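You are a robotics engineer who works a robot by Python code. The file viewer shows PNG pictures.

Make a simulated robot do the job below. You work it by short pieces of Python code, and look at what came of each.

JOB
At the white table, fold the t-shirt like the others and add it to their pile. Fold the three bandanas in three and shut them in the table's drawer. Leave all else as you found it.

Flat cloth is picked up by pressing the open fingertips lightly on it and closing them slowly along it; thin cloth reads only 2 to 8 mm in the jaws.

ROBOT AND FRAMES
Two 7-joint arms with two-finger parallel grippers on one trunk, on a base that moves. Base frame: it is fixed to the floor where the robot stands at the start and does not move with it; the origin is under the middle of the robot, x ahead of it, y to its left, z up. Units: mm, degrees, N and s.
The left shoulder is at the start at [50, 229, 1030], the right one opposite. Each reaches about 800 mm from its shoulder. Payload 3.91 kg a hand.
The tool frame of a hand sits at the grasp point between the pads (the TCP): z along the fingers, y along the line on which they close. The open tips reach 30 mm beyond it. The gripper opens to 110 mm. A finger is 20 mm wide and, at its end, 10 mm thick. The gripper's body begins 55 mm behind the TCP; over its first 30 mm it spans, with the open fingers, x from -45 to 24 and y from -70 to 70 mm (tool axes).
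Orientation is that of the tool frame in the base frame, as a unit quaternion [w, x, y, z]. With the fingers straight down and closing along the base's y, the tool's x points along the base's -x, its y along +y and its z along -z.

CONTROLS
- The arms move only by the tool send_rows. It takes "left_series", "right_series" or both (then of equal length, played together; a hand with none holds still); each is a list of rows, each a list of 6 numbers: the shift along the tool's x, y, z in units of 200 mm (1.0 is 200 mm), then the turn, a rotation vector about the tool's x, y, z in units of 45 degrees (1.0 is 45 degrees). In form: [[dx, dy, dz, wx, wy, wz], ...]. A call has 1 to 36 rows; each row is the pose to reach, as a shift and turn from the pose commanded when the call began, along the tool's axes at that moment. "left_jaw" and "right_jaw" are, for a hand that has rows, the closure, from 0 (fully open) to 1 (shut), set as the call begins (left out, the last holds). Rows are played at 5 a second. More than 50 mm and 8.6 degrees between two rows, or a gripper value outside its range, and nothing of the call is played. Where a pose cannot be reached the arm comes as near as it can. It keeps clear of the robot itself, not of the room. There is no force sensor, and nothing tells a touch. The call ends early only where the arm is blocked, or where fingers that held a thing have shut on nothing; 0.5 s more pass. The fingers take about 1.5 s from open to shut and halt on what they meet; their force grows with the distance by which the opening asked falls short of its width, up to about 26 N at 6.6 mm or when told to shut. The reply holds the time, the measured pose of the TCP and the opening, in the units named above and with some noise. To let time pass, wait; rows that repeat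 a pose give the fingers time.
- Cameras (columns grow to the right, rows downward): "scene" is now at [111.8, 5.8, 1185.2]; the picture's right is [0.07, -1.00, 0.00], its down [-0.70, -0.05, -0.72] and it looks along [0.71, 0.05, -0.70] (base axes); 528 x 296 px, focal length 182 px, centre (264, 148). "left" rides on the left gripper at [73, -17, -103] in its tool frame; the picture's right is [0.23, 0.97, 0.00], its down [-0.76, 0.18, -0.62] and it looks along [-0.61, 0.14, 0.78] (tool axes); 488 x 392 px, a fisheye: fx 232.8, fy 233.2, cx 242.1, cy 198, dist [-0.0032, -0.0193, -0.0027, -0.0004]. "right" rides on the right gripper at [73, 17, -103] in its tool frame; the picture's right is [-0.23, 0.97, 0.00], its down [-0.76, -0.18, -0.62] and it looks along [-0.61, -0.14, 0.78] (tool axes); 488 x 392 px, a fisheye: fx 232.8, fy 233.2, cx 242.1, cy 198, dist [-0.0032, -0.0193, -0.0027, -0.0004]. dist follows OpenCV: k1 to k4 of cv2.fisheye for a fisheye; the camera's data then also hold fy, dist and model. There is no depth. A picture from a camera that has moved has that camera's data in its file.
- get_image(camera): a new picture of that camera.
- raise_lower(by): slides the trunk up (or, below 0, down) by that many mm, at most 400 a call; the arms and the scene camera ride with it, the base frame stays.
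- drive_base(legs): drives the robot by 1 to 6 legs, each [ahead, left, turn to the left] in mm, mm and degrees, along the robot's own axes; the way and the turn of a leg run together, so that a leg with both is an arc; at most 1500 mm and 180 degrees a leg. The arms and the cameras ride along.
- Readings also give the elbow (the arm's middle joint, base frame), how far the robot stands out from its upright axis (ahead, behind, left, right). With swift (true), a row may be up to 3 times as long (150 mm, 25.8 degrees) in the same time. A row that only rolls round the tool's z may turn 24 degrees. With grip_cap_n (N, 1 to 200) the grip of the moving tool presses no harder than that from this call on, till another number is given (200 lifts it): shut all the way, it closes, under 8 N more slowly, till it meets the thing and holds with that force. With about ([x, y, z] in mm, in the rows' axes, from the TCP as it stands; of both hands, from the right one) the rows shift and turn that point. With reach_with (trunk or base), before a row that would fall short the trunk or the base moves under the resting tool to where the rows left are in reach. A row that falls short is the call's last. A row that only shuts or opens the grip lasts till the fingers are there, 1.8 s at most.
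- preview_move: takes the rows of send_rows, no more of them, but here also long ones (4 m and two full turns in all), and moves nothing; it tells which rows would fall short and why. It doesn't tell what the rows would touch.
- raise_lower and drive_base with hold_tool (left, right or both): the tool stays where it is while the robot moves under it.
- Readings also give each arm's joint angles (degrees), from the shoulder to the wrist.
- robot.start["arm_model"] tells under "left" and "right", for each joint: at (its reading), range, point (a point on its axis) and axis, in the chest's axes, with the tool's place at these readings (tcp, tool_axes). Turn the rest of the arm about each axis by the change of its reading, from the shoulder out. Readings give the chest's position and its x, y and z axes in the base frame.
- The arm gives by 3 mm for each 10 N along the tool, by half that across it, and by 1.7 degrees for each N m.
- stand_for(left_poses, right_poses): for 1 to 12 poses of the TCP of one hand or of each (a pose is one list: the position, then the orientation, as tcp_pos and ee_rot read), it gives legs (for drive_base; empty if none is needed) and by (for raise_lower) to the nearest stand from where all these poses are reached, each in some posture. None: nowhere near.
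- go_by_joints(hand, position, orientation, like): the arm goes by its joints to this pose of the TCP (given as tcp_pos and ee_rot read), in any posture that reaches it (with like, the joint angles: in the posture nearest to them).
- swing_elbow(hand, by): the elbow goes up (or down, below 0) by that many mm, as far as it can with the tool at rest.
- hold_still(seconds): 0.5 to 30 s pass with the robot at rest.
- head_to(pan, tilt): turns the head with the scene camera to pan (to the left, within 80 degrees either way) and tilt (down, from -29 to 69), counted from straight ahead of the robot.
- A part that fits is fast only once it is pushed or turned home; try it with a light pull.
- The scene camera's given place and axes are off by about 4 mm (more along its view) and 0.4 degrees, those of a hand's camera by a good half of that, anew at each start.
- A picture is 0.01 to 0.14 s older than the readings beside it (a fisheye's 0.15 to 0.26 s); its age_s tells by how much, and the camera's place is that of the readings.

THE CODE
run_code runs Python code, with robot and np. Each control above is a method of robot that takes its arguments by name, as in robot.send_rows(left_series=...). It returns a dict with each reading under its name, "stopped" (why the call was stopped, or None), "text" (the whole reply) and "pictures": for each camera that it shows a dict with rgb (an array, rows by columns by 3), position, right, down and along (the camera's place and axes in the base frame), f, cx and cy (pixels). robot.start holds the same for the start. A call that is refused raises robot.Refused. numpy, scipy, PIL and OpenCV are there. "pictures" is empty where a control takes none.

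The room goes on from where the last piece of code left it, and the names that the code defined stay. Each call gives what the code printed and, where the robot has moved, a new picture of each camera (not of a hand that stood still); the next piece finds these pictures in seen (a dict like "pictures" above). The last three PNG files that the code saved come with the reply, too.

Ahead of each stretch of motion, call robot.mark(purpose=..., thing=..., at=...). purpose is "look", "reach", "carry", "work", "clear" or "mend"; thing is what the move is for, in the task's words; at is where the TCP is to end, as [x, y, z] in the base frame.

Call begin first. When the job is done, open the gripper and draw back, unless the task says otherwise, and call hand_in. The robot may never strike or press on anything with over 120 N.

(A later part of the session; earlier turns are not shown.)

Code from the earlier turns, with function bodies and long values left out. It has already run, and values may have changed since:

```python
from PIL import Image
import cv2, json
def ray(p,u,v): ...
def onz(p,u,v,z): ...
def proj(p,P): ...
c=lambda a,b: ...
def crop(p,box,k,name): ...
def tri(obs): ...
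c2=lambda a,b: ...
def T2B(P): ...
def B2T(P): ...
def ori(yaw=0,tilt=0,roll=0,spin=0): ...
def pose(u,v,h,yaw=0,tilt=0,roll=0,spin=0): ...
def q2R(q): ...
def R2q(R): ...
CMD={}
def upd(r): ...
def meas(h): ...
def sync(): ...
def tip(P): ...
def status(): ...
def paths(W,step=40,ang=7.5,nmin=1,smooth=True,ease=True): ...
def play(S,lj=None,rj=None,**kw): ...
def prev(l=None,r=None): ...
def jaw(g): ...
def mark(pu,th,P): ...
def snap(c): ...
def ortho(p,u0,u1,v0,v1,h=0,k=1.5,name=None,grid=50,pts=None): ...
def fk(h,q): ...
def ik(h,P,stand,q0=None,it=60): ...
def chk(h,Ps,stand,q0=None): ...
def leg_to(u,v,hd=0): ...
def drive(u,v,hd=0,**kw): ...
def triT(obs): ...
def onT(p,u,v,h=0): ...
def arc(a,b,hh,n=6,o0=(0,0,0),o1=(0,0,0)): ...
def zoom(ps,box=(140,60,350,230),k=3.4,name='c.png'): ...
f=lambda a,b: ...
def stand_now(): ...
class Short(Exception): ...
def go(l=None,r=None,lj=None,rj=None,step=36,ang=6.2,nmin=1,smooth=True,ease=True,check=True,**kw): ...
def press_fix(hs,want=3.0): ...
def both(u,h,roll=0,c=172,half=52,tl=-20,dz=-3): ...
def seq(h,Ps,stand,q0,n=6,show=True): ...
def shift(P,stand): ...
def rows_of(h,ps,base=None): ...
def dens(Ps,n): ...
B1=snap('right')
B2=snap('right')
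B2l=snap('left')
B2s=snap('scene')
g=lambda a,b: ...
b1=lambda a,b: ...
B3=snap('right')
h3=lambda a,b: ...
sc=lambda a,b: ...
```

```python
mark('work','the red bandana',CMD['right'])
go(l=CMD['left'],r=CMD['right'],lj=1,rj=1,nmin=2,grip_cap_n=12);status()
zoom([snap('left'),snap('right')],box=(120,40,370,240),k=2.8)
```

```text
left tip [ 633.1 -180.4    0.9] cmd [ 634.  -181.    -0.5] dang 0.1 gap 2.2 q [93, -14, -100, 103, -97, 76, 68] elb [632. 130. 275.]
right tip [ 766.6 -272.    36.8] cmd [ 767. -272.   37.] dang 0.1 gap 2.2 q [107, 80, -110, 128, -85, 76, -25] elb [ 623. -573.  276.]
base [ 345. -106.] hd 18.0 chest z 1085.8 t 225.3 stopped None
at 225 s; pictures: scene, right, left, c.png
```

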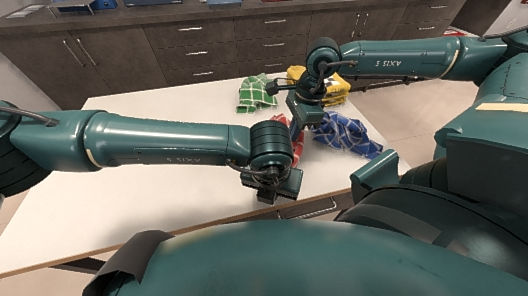

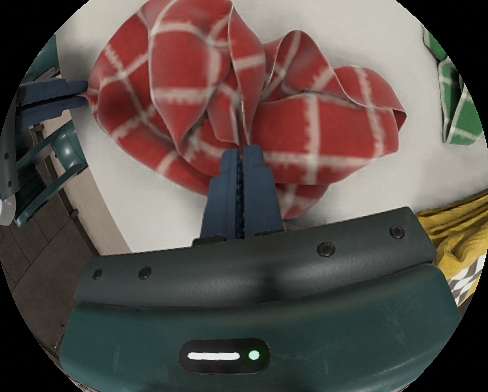

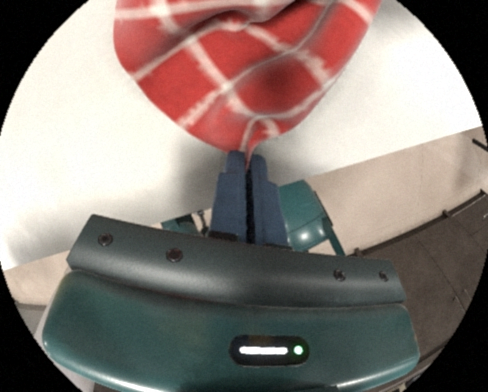

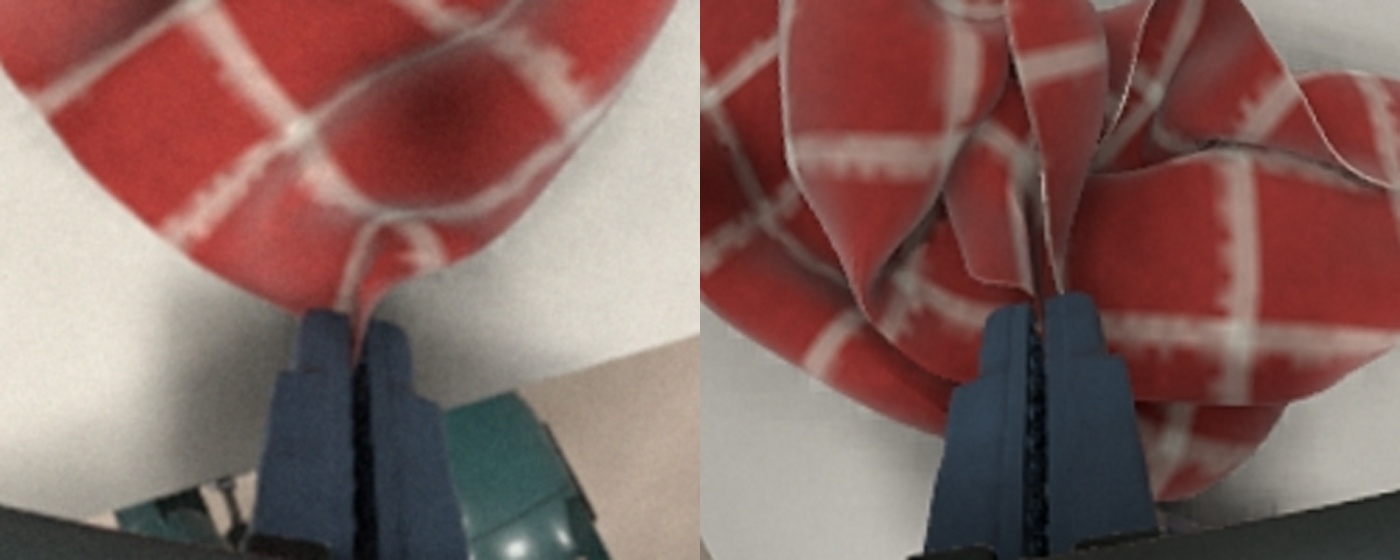

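```python
def rp(x,y,h,yaw=0,tilt=0,roll=0):
    "pose given in the robot's own axes"
    u,v,hd,_=stand_now();a=np.radians(hd)
    return pose(u+x*np.cos(a)-y*np.sin(a),v+x*np.sin(a)+y*np.cos(a),h,yaw+hd,tilt,roll)
mark('carry','the red bandana',rp(400,-130,270,-90,-15))
go(l=[pose(640,-150,60,140,-8),pose(660,0,190,118,-12),rp(400,130,270,90,-15)],r=[pose(765,-268,100,-88,-10),pose(762,-200,210,-80,-12),rp(400,-130,270,-90,-15)],lj=1,rj=1,step=30,grip_cap_n=22);status()
r=robot.raise_lower(by=130);upd(r);sync()
drive(300,135,0)
r=robot.head_to(pan=0,tilt=42);upd(r);status()
s_a=snap('scene');crop(s_a,(130,0,400,230),4,'a.png')
```

```text
left tip [683.8 141.6 271. ] cmd [685.  140.8 270. ] dang 0.1 gap 2.2 q [106, 42, -68, 102, -64, 104, -20] elb [482. 383. 335.]
right tip [ 764.9 -106.4  270. ] cmd [ 765.3 -106.4  270. ] dang 0.2 gap 1.9 q [123, 44, -91, 102, -55, 93, -27] elb [ 712. -438.  391.]
base [ 345. -106.] hd 18.0 chest z 1085.7 t 228.8 stopped None
left tip [700.1 266.2 400.8] cmd [699.9 266.3 400.8] dang 0.0 gap 2.2 q [106, 42, -68, 102, -64, 104, -20] elb [584. 556. 465.]
right tip [700.1   5.1 399.9] cmd [699.9   5.2 400. ] dang 0.0 gap 1.9 q [123, 44, -92, 102, -54, 92, -27] elb [ 547. -294.  522.]
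base [301. 137.] hd -0.1 chest z 1216.1 t 236.5 stopped None
at 237 s; pictures: scene, right, left, a.png
```

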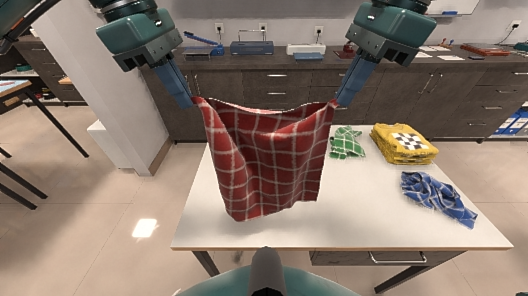

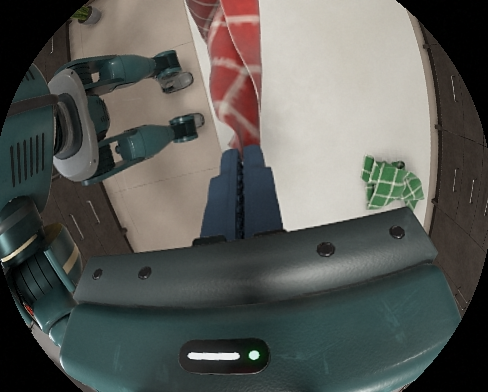

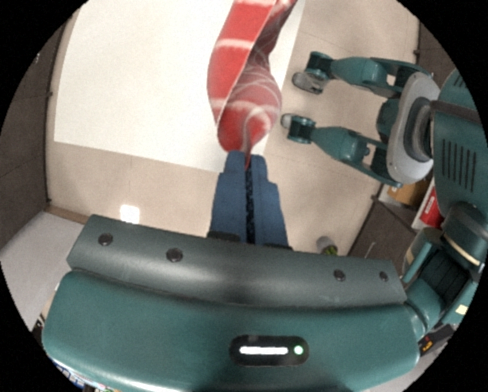

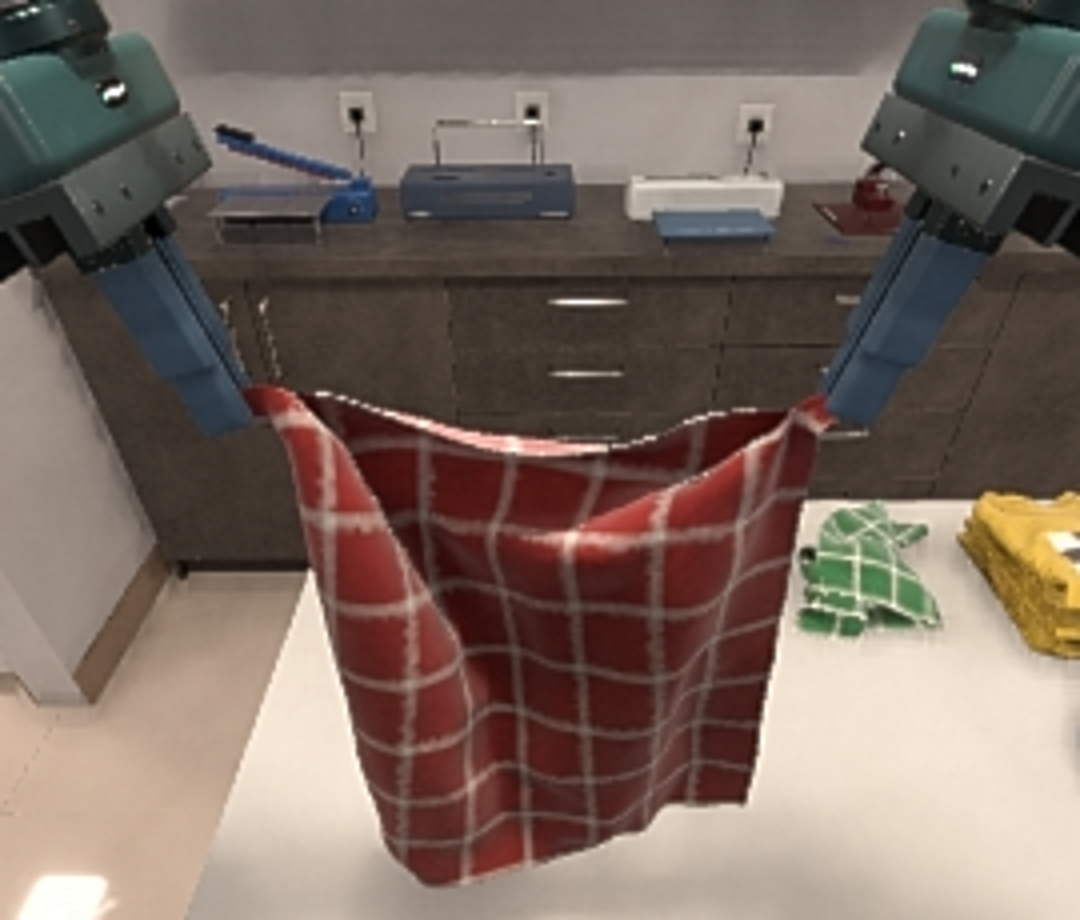

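```python
CB=137
def hold(u,h,half,roll=0,tl=-15,c=None,dz=-3):
    c=CB if c is None else c
    return pose(u,c+half,h,90,tl,roll),pose(u,c-half,h+dz,-90,tl,-roll)
def go2(W,**kw): return go(l=[w[0] for w in W],r=[w[1] for w in W],**kw)
mark('work','the red bandana',hold(575,170,142)[0])
go2([hold(620,375,138),hold(570,300,142),hold(572,190,142)],step=32);status()
s_a=snap('scene');crop(s_a,(100,100,430,296),3,'a.png')
zoom([snap('left'),snap('right')],box=(100,0,400,200),k=2.4)
```

```text
Traceback (most recent call last):
  File "code88", line 8, in <module>
    go2([hold(620,375,138),hold(570,300,142),hold(572,190,142)],step=32);status()
    ~~~^^^^^^^^^^^^^^^^^^^^^^^^^^^^^^^^^^^^^^^^^^^^^^^^^^^^^^^^^^^^^^^^^
  File "code88", line 6, in go2
    def go2(W,**kw): return go(l=[w[0] for w in W],r=[w[1] for w in W],**kw)
                            ~~^^^^^^^^^^^^^^^^^^^^^^^^^^^^^^^^^^^^^^^^^^^^^^
  File "code37", line 15, in go
    raise Short(t['text'])
Short: left hand would fall short: row 9 (row 9: joint 4 at its end (1 is at the shoulder); short by 12.0 mm and 0.0 degrees; the last pose is in reach with the trunk moved by -50.0 mm; with reach_with the robot looks for a place from which the rows are in reach)
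at 237 s; pictures: scene
```

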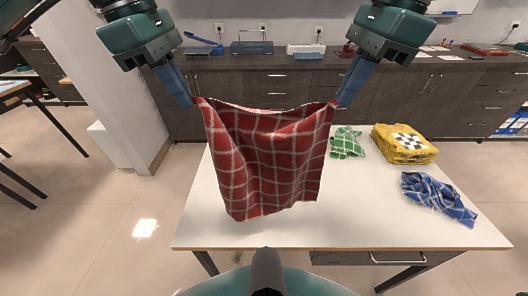

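```python
go2([hold(620,375,138,3),hold(566,305,142,8),hold(580,200,142,12)],step=32);status()
s_a=snap('scene');crop(s_a,(100,100,430,296),3,'a.png')
zoom([snap('left'),snap('right')],box=(100,0,400,200),k=2.4)
```

```text
left tip [580.2 279.1 200.3] cmd [580. 279. 200.] dang 0.1 gap 2.2 q [81, 58, -77, 133, -74, 86, -16] elb [529. 617. 369.]
right tip [579.8  -4.9 197. ] cmd [580.  -5. 197.] dang 0.4 gap 1.9 q [105, 57, -104, 133, -68, 73, -20] elb [ 528. -343.  436.]
base [301. 137.] hd -0.1 chest z 1216.2 t 239.4 stopped None
at 241 s; pictures: scene, right, left, a.png, c.png
```

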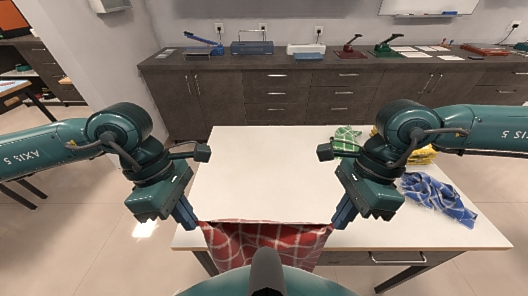

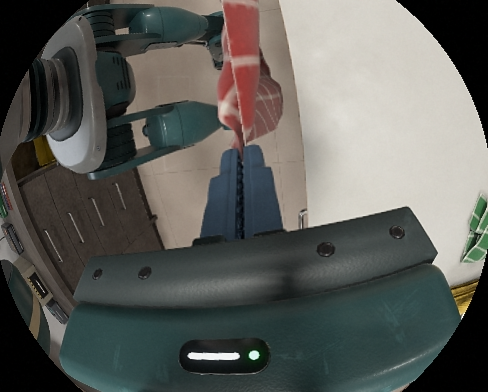

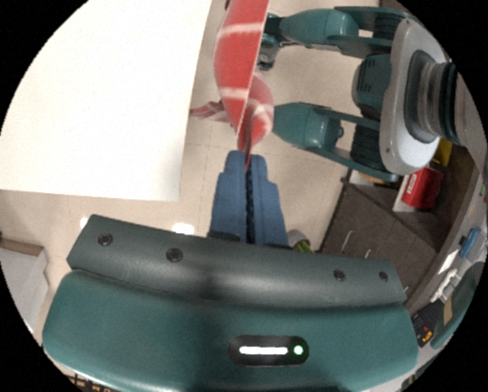

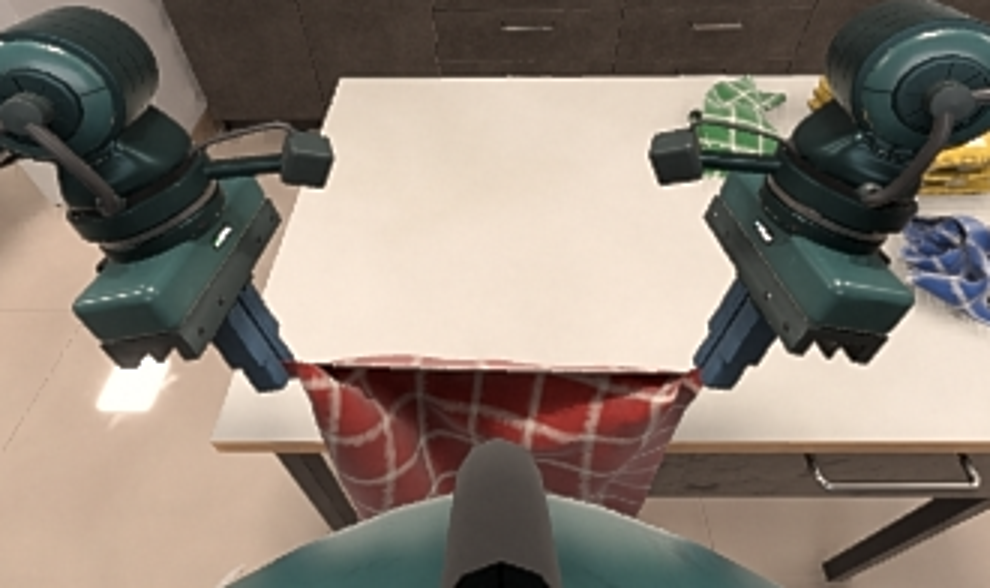

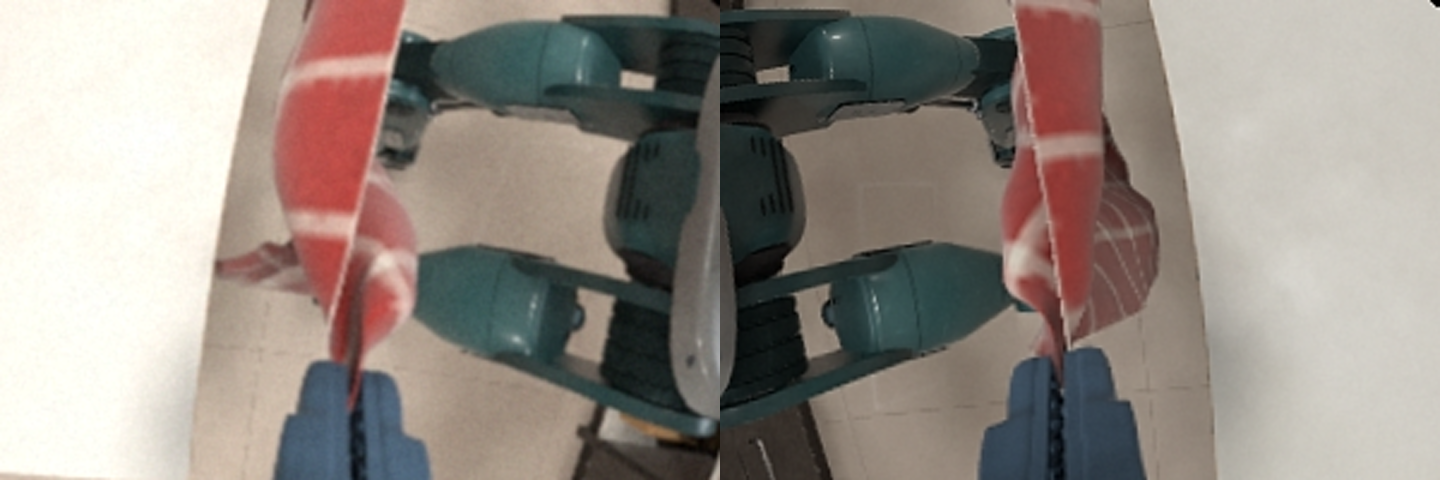

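```python
mark('work','the red bandana',hold(800,60,141)[0])
go2([hold(625,120,141,12),hold(690,65,141,14),hold(790,55,141,12)],step=24);status()
s_a=snap('scene');crop(s_a,(150,150,400,280),4,'a.png')
pl=snap('left');pr=snap('right')
Image.fromarray(np.hstack([ortho(x,540,860,-60,340,h=0,k=1.7,grid=50) for x in (pl,pr)])).save('b.png')
```

```text
left tip [790.6 277.8  54.4] cmd [790. 278.  55.] dang 0.2 gap 2.2 q [72, 34, -85, 77, -84, 81, -52] elb [605. 522. 310.]
right tip [789.5  -3.8  51.6] cmd [790.  -4.  52.] dang 0.2 gap 1.9 q [85, 32, -107, 76, -69, 69, -54] elb [ 620. -243.  362.]
base [301. 137.] hd -0.1 chest z 1215.3 t 244.4 stopped None
at 245 s; pictures: scene, right, left, a.png, b.png
```

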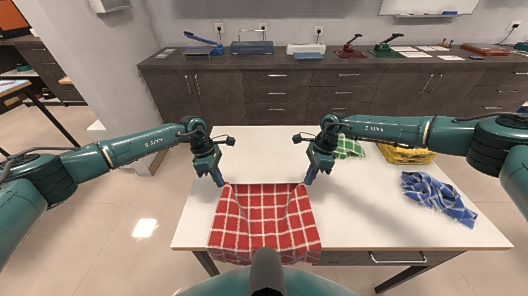

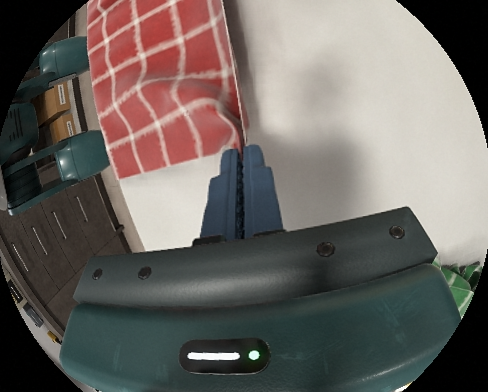

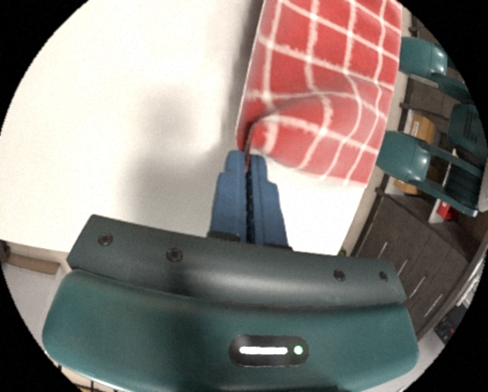

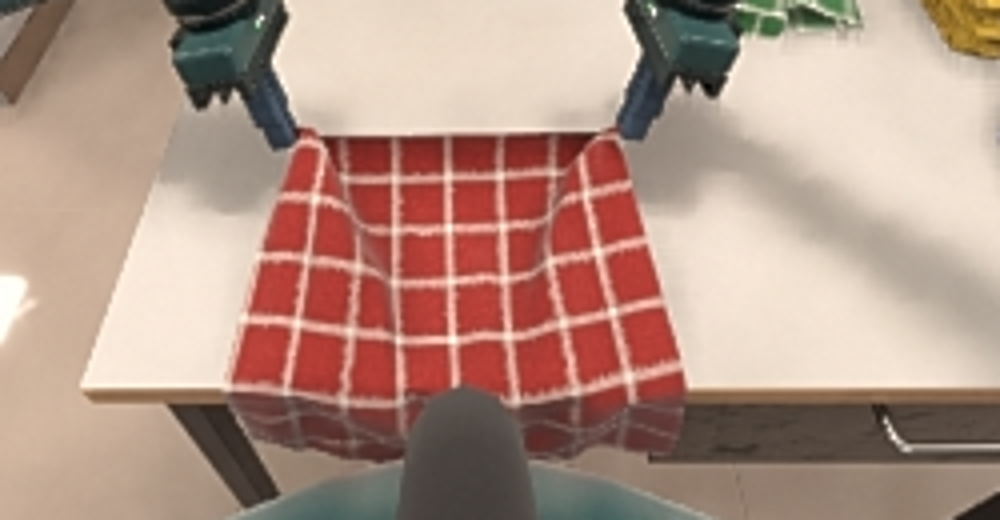

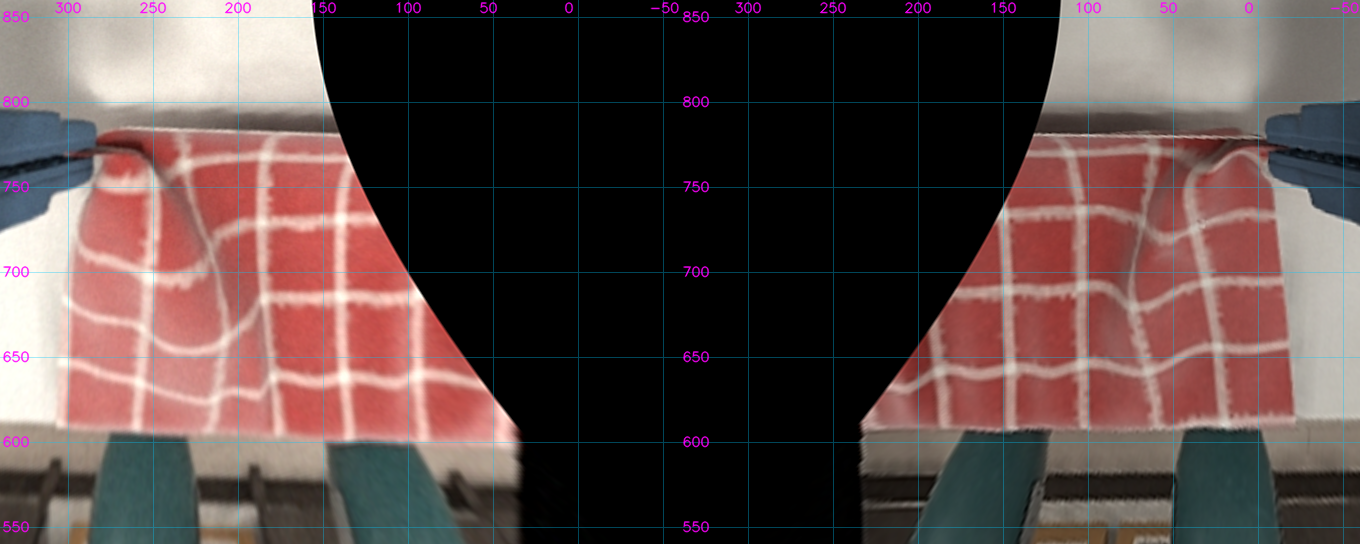

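```python
def hold(u,h,half,roll=0,tl=-15,c=None,dz=-3,yaw=90):
    c=CB if c is None else c
    return pose(u,c+half,h,yaw,tl,roll),pose(u,c-half,h+dz,-yaw,tl,-roll)
go2([hold(860,60,142,0,-10,yaw=72),hold(925,80,143,-14,-6,yaw=66)],step=22);status()
s_a=snap('scene');crop(s_a,(150,130,400,280),4,'a.png')
pl=snap('left');pr=snap('right')
Image.fromarray(np.hstack([ortho(x,580,980,-60,340,h=0,k=1.7,grid=50) for x in (s_a,pr)])).save('b.png')
```

```text
left tip [926.1 279.2  80.2] cmd [925. 280.  80.] dang 0.2 gap 2.0 q [77, 26, -85, 61, -97, 69, -78] elb [631. 479. 328.]
right tip [925.   -5.   76.5] cmd [925.  -6.  77.] dang 0.1 gap 1.9 q [86, 24, -104, 60, -82, 60, -78] elb [ 640. -201.  367.]
base [301. 137.] hd -0.1 chest z 1215.3 t 246.5 stopped None
at 247 s; pictures: scene, right, left, a.png, b.png
```

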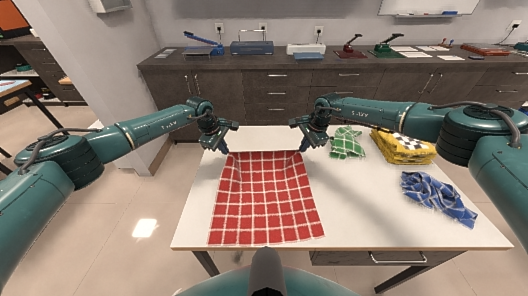

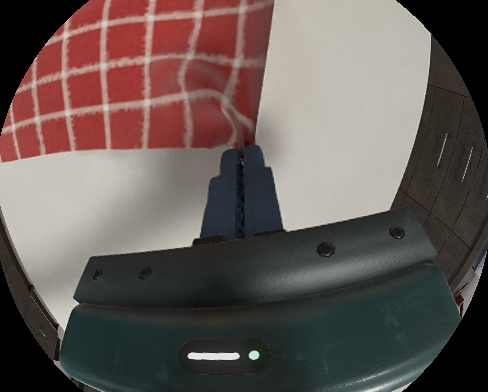

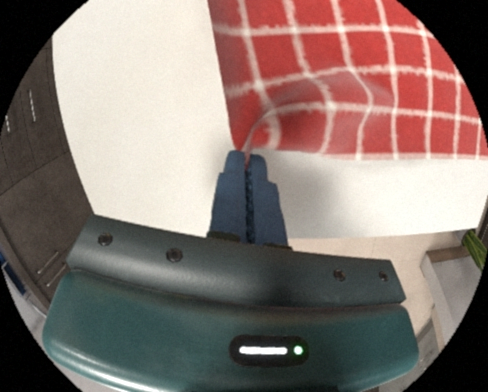

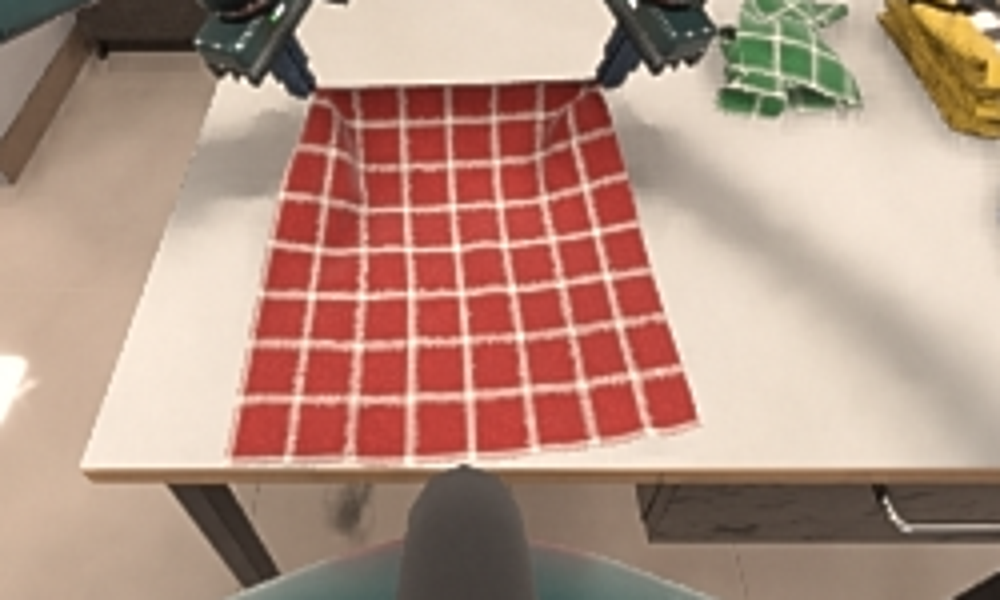

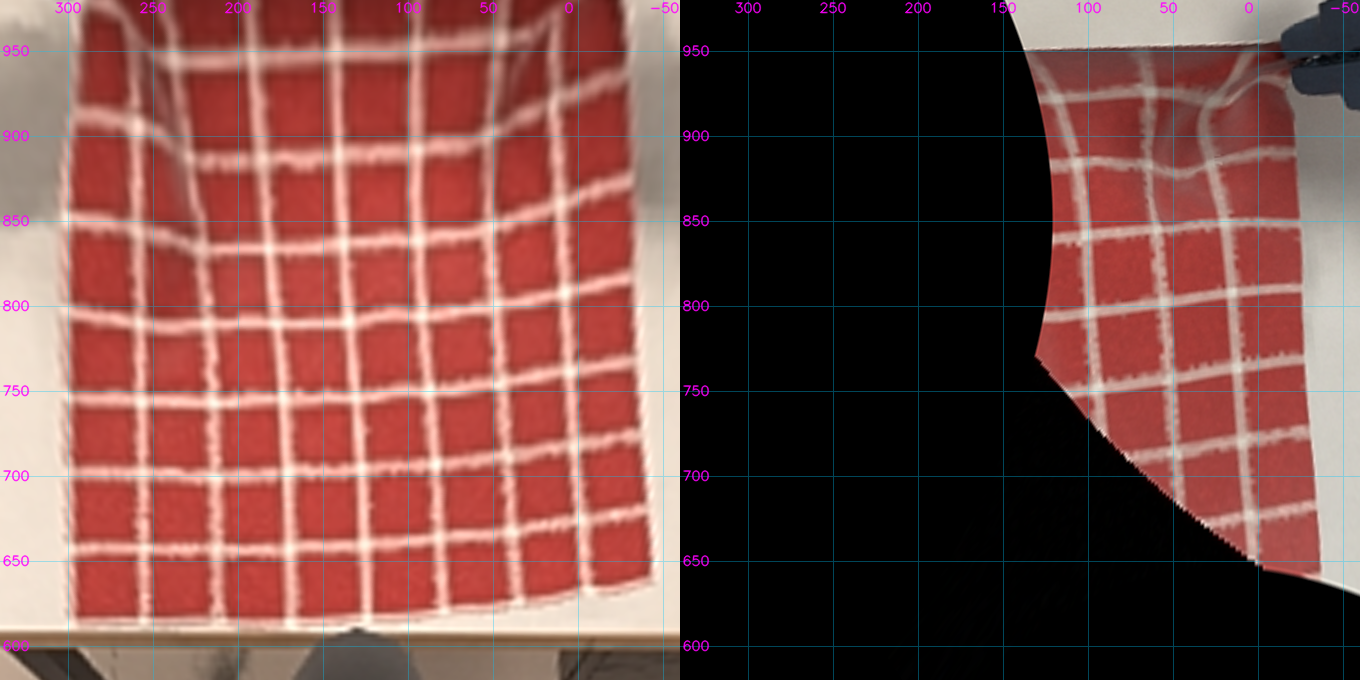

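```python
def hold2(ul,ur,h,half,roll=0,tl=-15,c=None,dz=-3,yaw=90):
    c=CB if c is None else c
    return pose(ul,c+half,h,yaw,tl,roll),pose(ur,c-half,h+dz,-yaw,tl,-roll)
go2([hold2(972,950,55,143,-24,-6,yaw=66)],step=18)
s_b=snap('scene');ortho(s_b,580,1000,-70,340,h=0,k=2,grid=20,name='b.png');status()
```

```text
left tip [972.6 279.5  54.6] cmd [972. 280.  55.] dang 0.2 gap 2.0 q [73, 22, -83, 52, -99, 56, -84] elb [632. 465. 308.]
right tip [949.1  -6.4  51.5] cmd [950.  -6.  52.] dang 0.4 gap 1.9 q [83, 25, -106, 61, -85, 46, -77] elb [ 635. -209.  351.]
base [301. 137.] hd -0.1 chest z 1215.4 t 248.2 stopped None
at 248 s; pictures: scene, right, left, b.png
```

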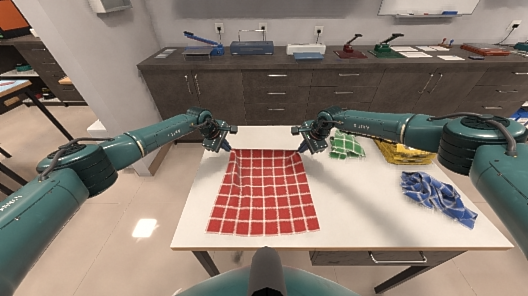

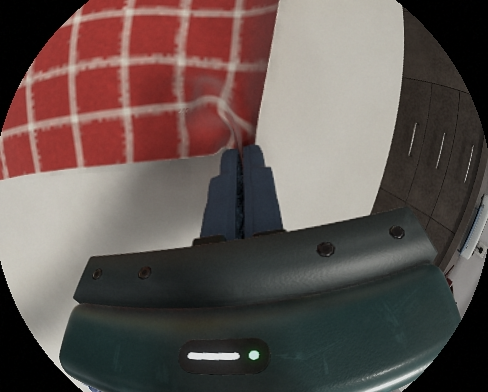

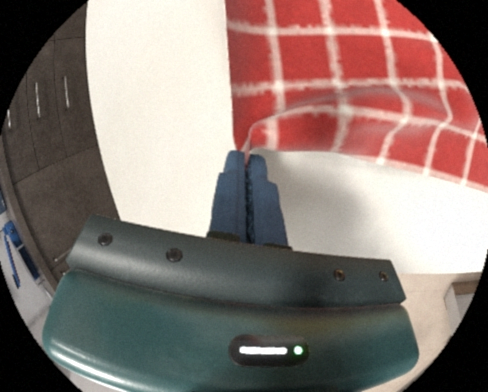

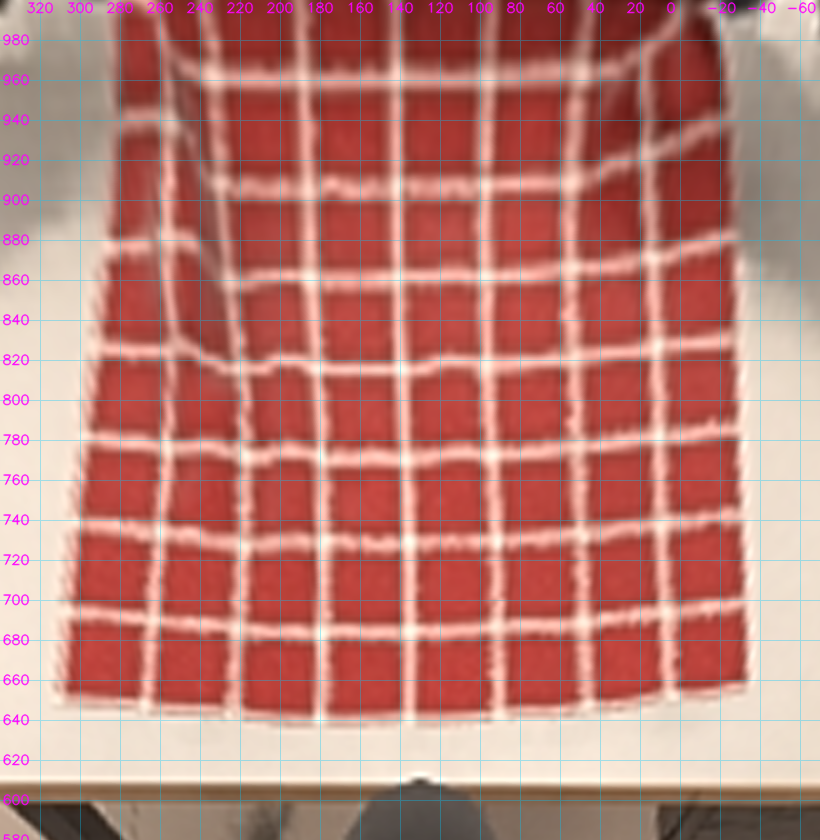

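```python
W=[hold2(950,932,72,143,-24,-6,yaw=70),hold2(875,868,80,143,-22,-6,yaw=88),hold2(812,816,52,143,-22,-6,yaw=105),hold2(781,790,14,143,-22,-6,yaw=112)]
mark('work','the red bandana',W[-1][0])
go2(W,step=20);status()
s_b=snap('scene');ortho(s_b,580,1000,-70,340,h=2,k=2,grid=20,name='b.png')
zoom([snap('left'),snap('right')],box=(100,0,400,220),k=2.4)
```

```text
left tip [781.3 279.6  13.4] cmd [781. 280.  14.] dang 0.1 gap 2.2 q [66, 38, -93, 106, -137, 75, 10] elb [585. 538. 286.]
right tip [789.3  -5.4  10.1] cmd [790.  -6.  11.] dang 0.3 gap 1.9 q [85, 32, -118, 104, -129, 61, 21] elb [ 619. -244.  358.]
base [301. 137.] hd -0.1 chest z 1215.4 t 251.1 stopped None
at 251 s; pictures: scene, right, left, b.png, c.png
```

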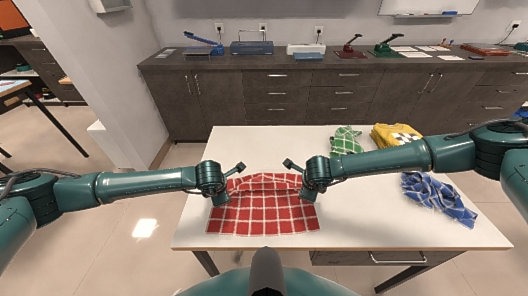

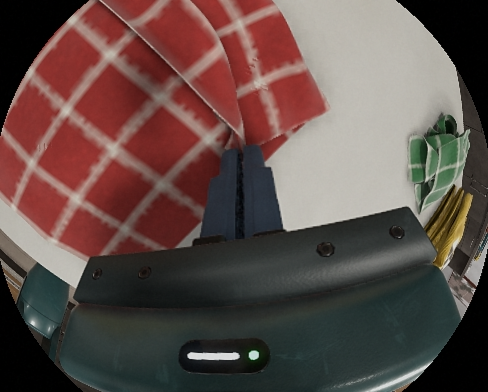

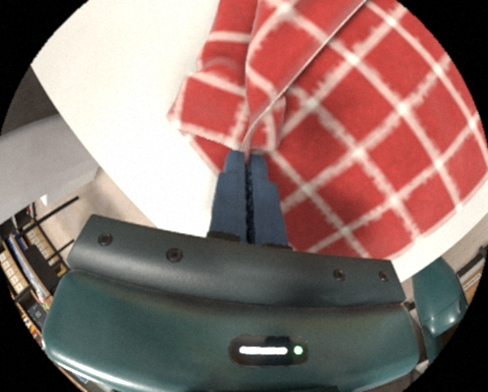

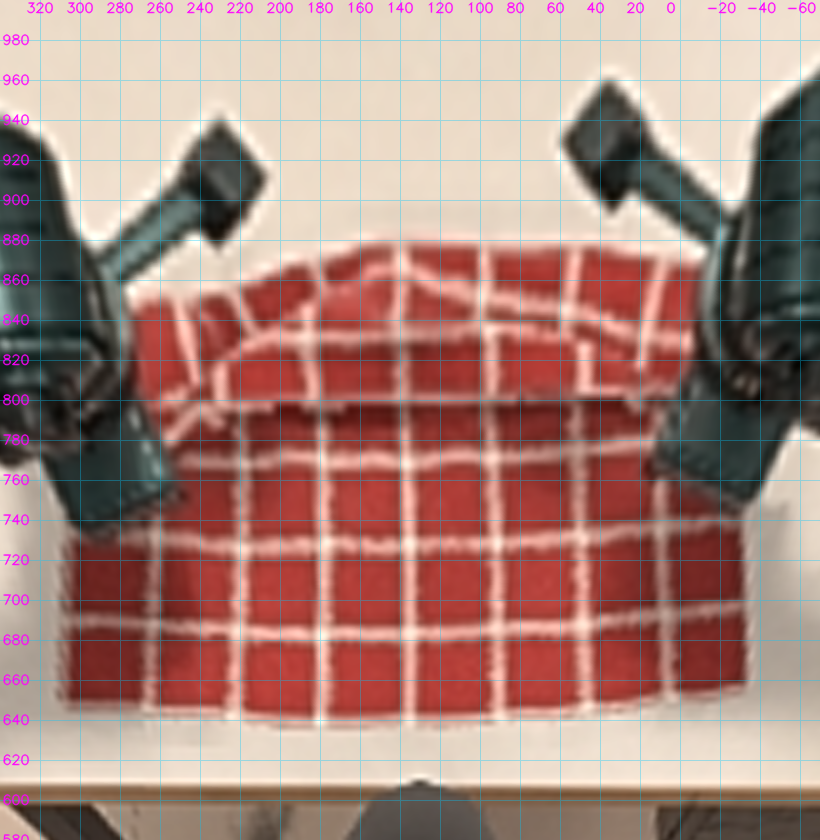

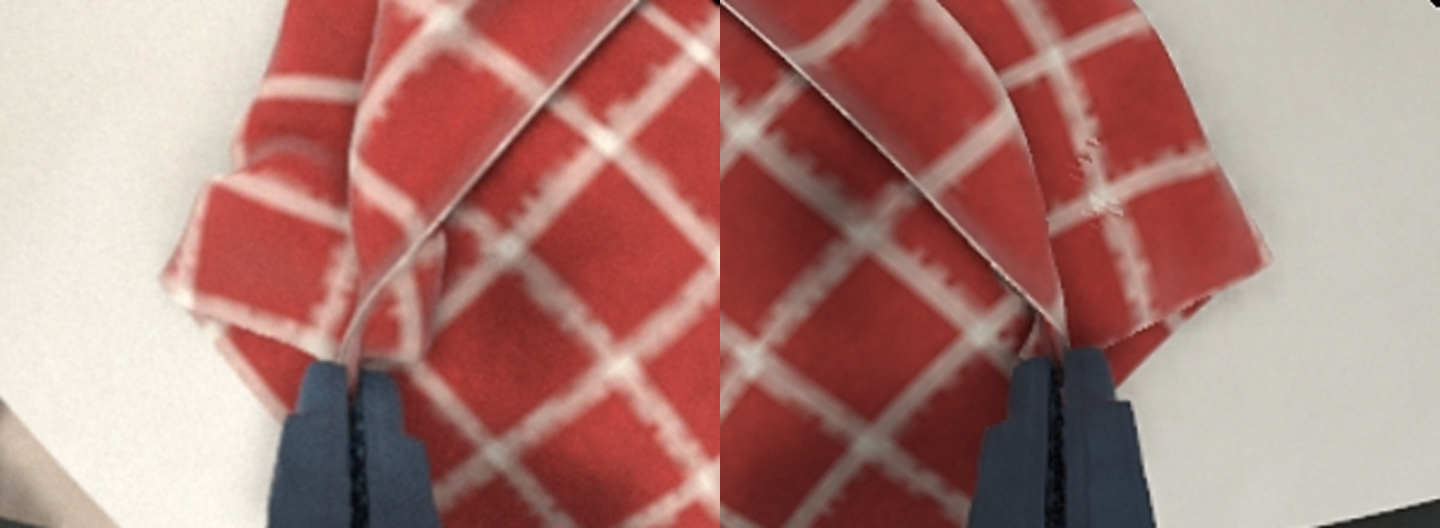

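```python
W=[hold2(779,787,16,145,-22,-6,yaw=112),hold2(765,772,22,162,-18,-8,yaw=110),hold2(740,745,60,175,-10,-12,yaw=100),hold2(700,705,85,172,0,-15,yaw=95)]
mark('clear','the red bandana',W[-1][0])
go2(W,lj=jaw(24),rj=jaw(24),step=[1.5,14,25,30],grip_cap_n=200);status()
s_b=snap('scene');pl=snap('left');pr=snap('right')
ortho(s_b,580,1000,-70,340,h=2,k=2,grid=20,name='b.png')
Image.fromarray(np.hstack([ortho(pl,620,920,100,340,h=2,k=2.6,grid=20),ortho(pr,620,920,-70,170,h=0,k=2.6,grid=20)])).save('a.png')
```

```text
left tip [699.9 308.4  84.8] cmd [700. 309.  85.] dang 0.2 gap 24.1 q [72, 57, -87, 116, -97, 70, -27] elb [528. 613. 335.]
right tip [704.7 -34.9  81.6] cmd [705. -35.  82.] dang 0.4 gap 23.9 q [96, 53, -117, 115, -89, 55, -26] elb [ 551. -329.  405.]
base [301. 137.] hd -0.1 chest z 1215.3 t 253.9 stopped None
at 254 s; pictures: scene, right, left, b.png, a.png
```

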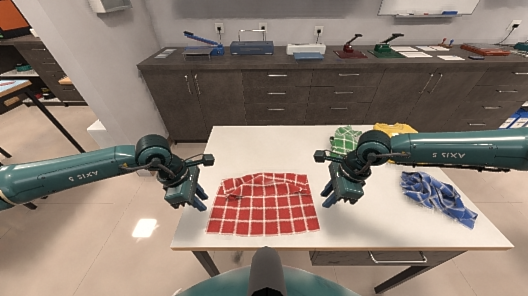

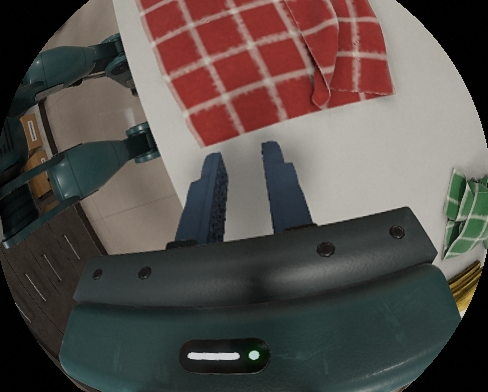

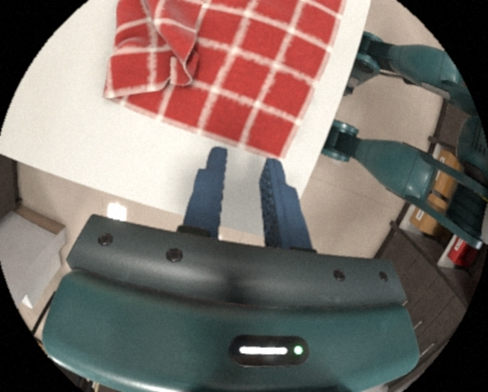

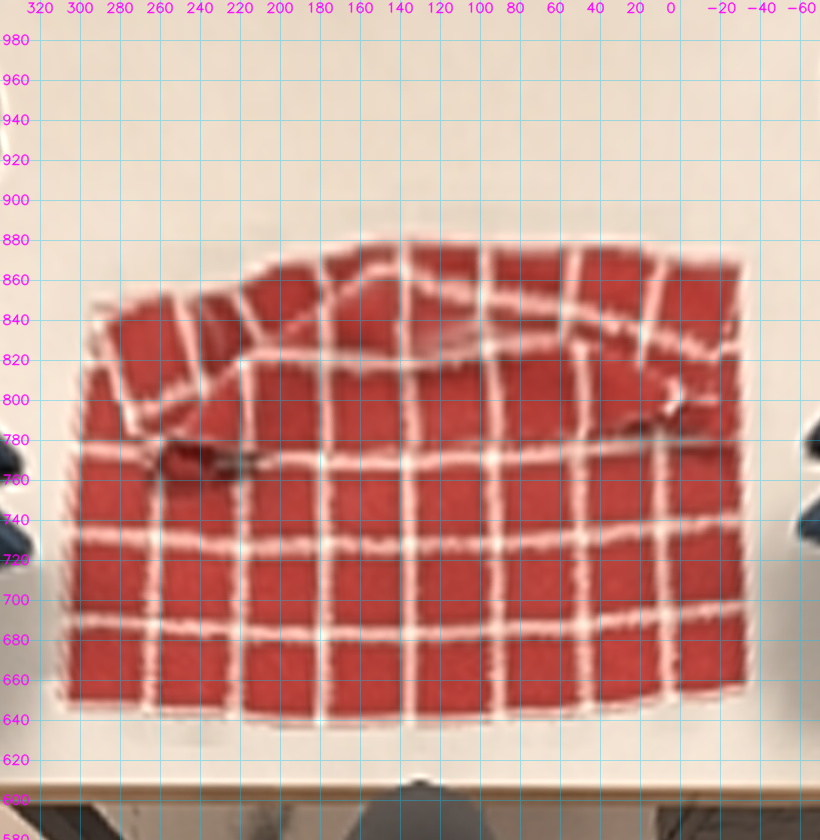

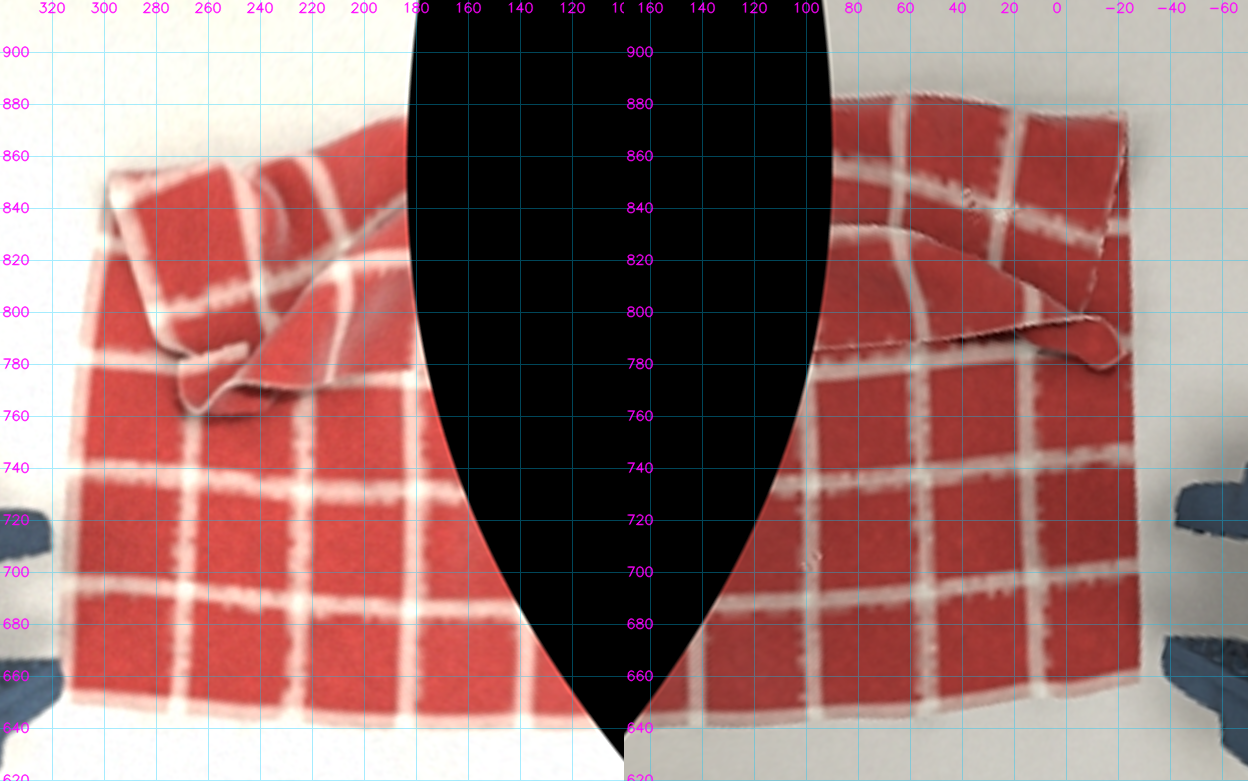

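```python
def sp_pose(pin,d,g,h,yaw,dh=1.5,tilt=0):
    "one finger (centre) at pin, pressed to h; the other g+10 further along d and dh higher"
    d=np.array(d,float);d/=np.linalg.norm(d);y=np.array([-np.sin(np.radians(yaw)),np.cos(np.radians(yaw))]);sg=np.sign(y@d)
    c=np.array(pin)+d*(g/2+5)
    return pose(c[0],c[1],h+dh/2,yaw,tilt,sg*np.degrees(np.arctan2(dh,g+10)))
def up(P,dz): return (P[0]+[0,0,dz],P[1])
def spread(L=None,R=None,g0=None,g1=None):
    "L,R: dict(pin,d,h,yaw,dh,g0,g1)"
    n=max(2,int(round(max(x['g1']-x['g0'] for x in (L,R) if x)/14.6)));S={}
    for hn,x in(('left',L),('right',R)):
        if x:
            m=max(1,int(round((x['g1']-x['g0'])/14.6)))
            S[hn]=[sp_pose(x['pin'],x['d'],x['g0']+(x['g1']-x['g0'])*min(1,(i+1.5)/m),x['h'],x['yaw'],x['dh'],x.get('tilt',0)) for i in range(n)]
    return play(S,lj=jaw(L['g1']) if L else None,rj=jaw(R['g1']) if R else None)
def sp0(x): return sp_pose(x['pin'],x['d'],x['g0'],x['h'],x['yaw'],x['dh'],x.get('tilt',0))
L=dict(pin=(742,272),d=(1,0.05),h=-3,yaw=93,dh=1.2,g0=58,g1=106)
R=dict(pin=(852,52),d=(-1,-1),h=-6,yaw=-45,dh=1.5,g0=14,g1=108)
mark('mend','the red bandana',sp0(R))
go(l=[up(sp0(L),50),up(sp0(L),20),sp0(L)],r=[up(sp0(R),50),up(sp0(R),20),sp0(R)],lj=jaw(L['g0']),rj=jaw(R['g0']),step=[34,22,12]);status()
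zoom([snap('left'),snap('right')],box=(100,0,400,220),k=2.4)
```

```text
left tip [776.2 273.8   2.4] cmd [776.  273.7  -2.4] dang 0.4 gap 58.2 q [72, 32, -95, 88, -106, 75, -28] elb [609. 511. 304.]
right tip [843.   43.6  -4.5] cmd [843.5  43.5  -5.3] dang 0.3 gap 13.7 q [82, 11, -113, 58, -84, 68, -88] elb [ 652. -134.  339.]
base [301. 137.] hd -0.1 chest z 1216.5 t 256.8 stopped None
at 257 s; pictures: scene, right, left, c.png
```

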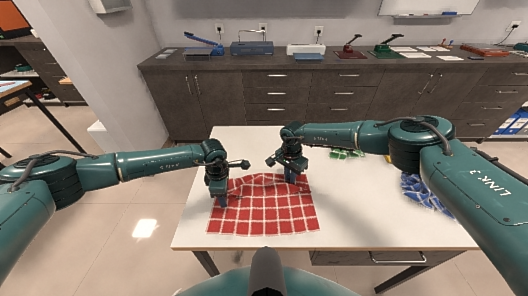

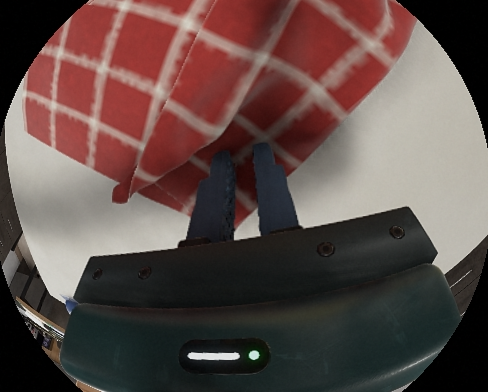

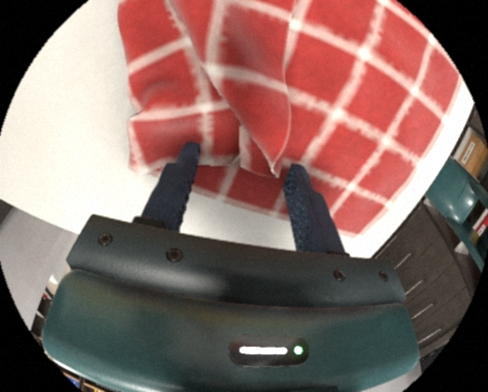

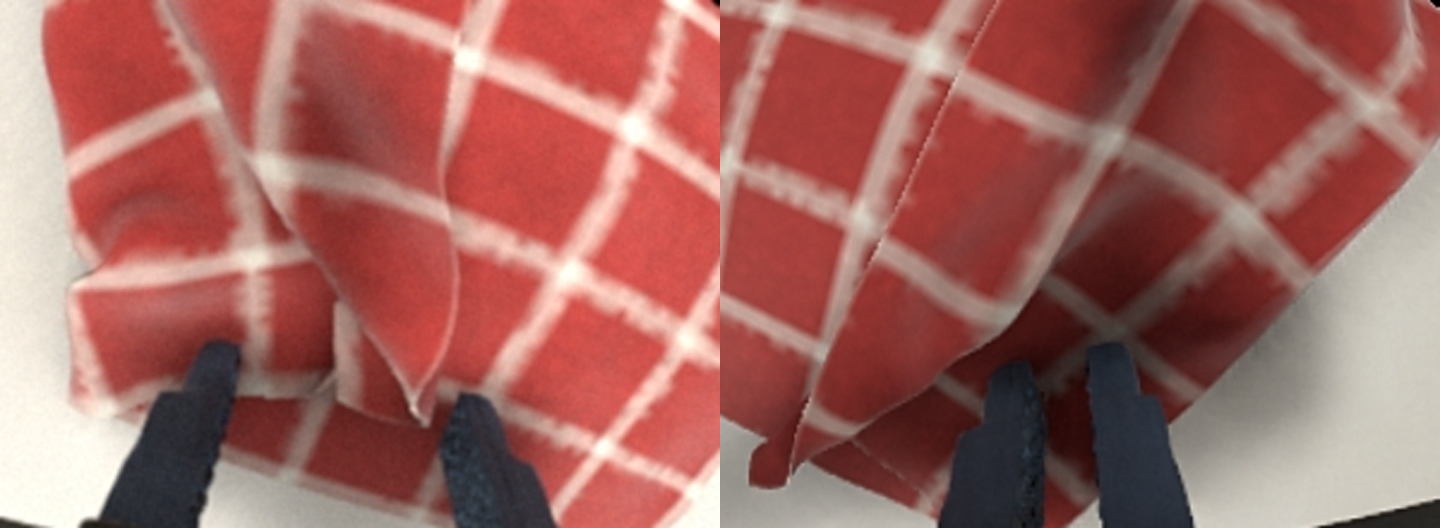

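```python
status()
```

```text
left tip [776.2 273.8   2.4] cmd [776.  273.7  -2.4] dang 0.4 gap 58.2 q [72, 32, -95, 88, -106, 75, -28] elb [609. 511. 304.]
right tip [843.   43.6  -4.5] cmd [843.5  43.5  -5.3] dang 0.3 gap 13.7 q [82, 11, -113, 58, -84, 68, -88] elb [ 652. -134.  339.]
base [301. 137.] hd -0.1 chest z 1216.5 t 256.8 stopped None
at 257 s; pictures: none, as the robot has not moved
```

```python
status()
ps={c:snap(c) for c in('scene','left','right')}
ortho(ps['scene'],600,1000,-120,400,0,2.0,'a.png')
Image.fromarray(np.hstack([cv2.resize(ps[c]['rgb'],None,fx=1.6,fy=1.6,interpolation=cv2.INTER_CUBIC) for c in('left','right')])).save('b.png')
Image.fromarray(cv2.resize(ps['scene']['rgb'],None,fx=2.5,fy=2.5,interpolation=cv2.INTER_CUBIC)).save('c.png')
```

```text
left tip [776.2 273.8   2.4] cmd [776.  273.7  -2.4] dang 0.4 gap 58.2 q [72, 32, -95, 88, -106, 75, -28] elb [609. 511. 304.]
right tip [843.   43.6  -4.5] cmd [843.5  43.5  -5.3] dang 0.3 gap 13.7 q [82, 11, -113, 58, -84, 68, -88] elb [ 652. -134.  339.]
base [301. 137.] hd -0.1 chest z 1216.5 t 256.8 stopped None
at 257 s; pictures: a.png, b.png, c.png
```

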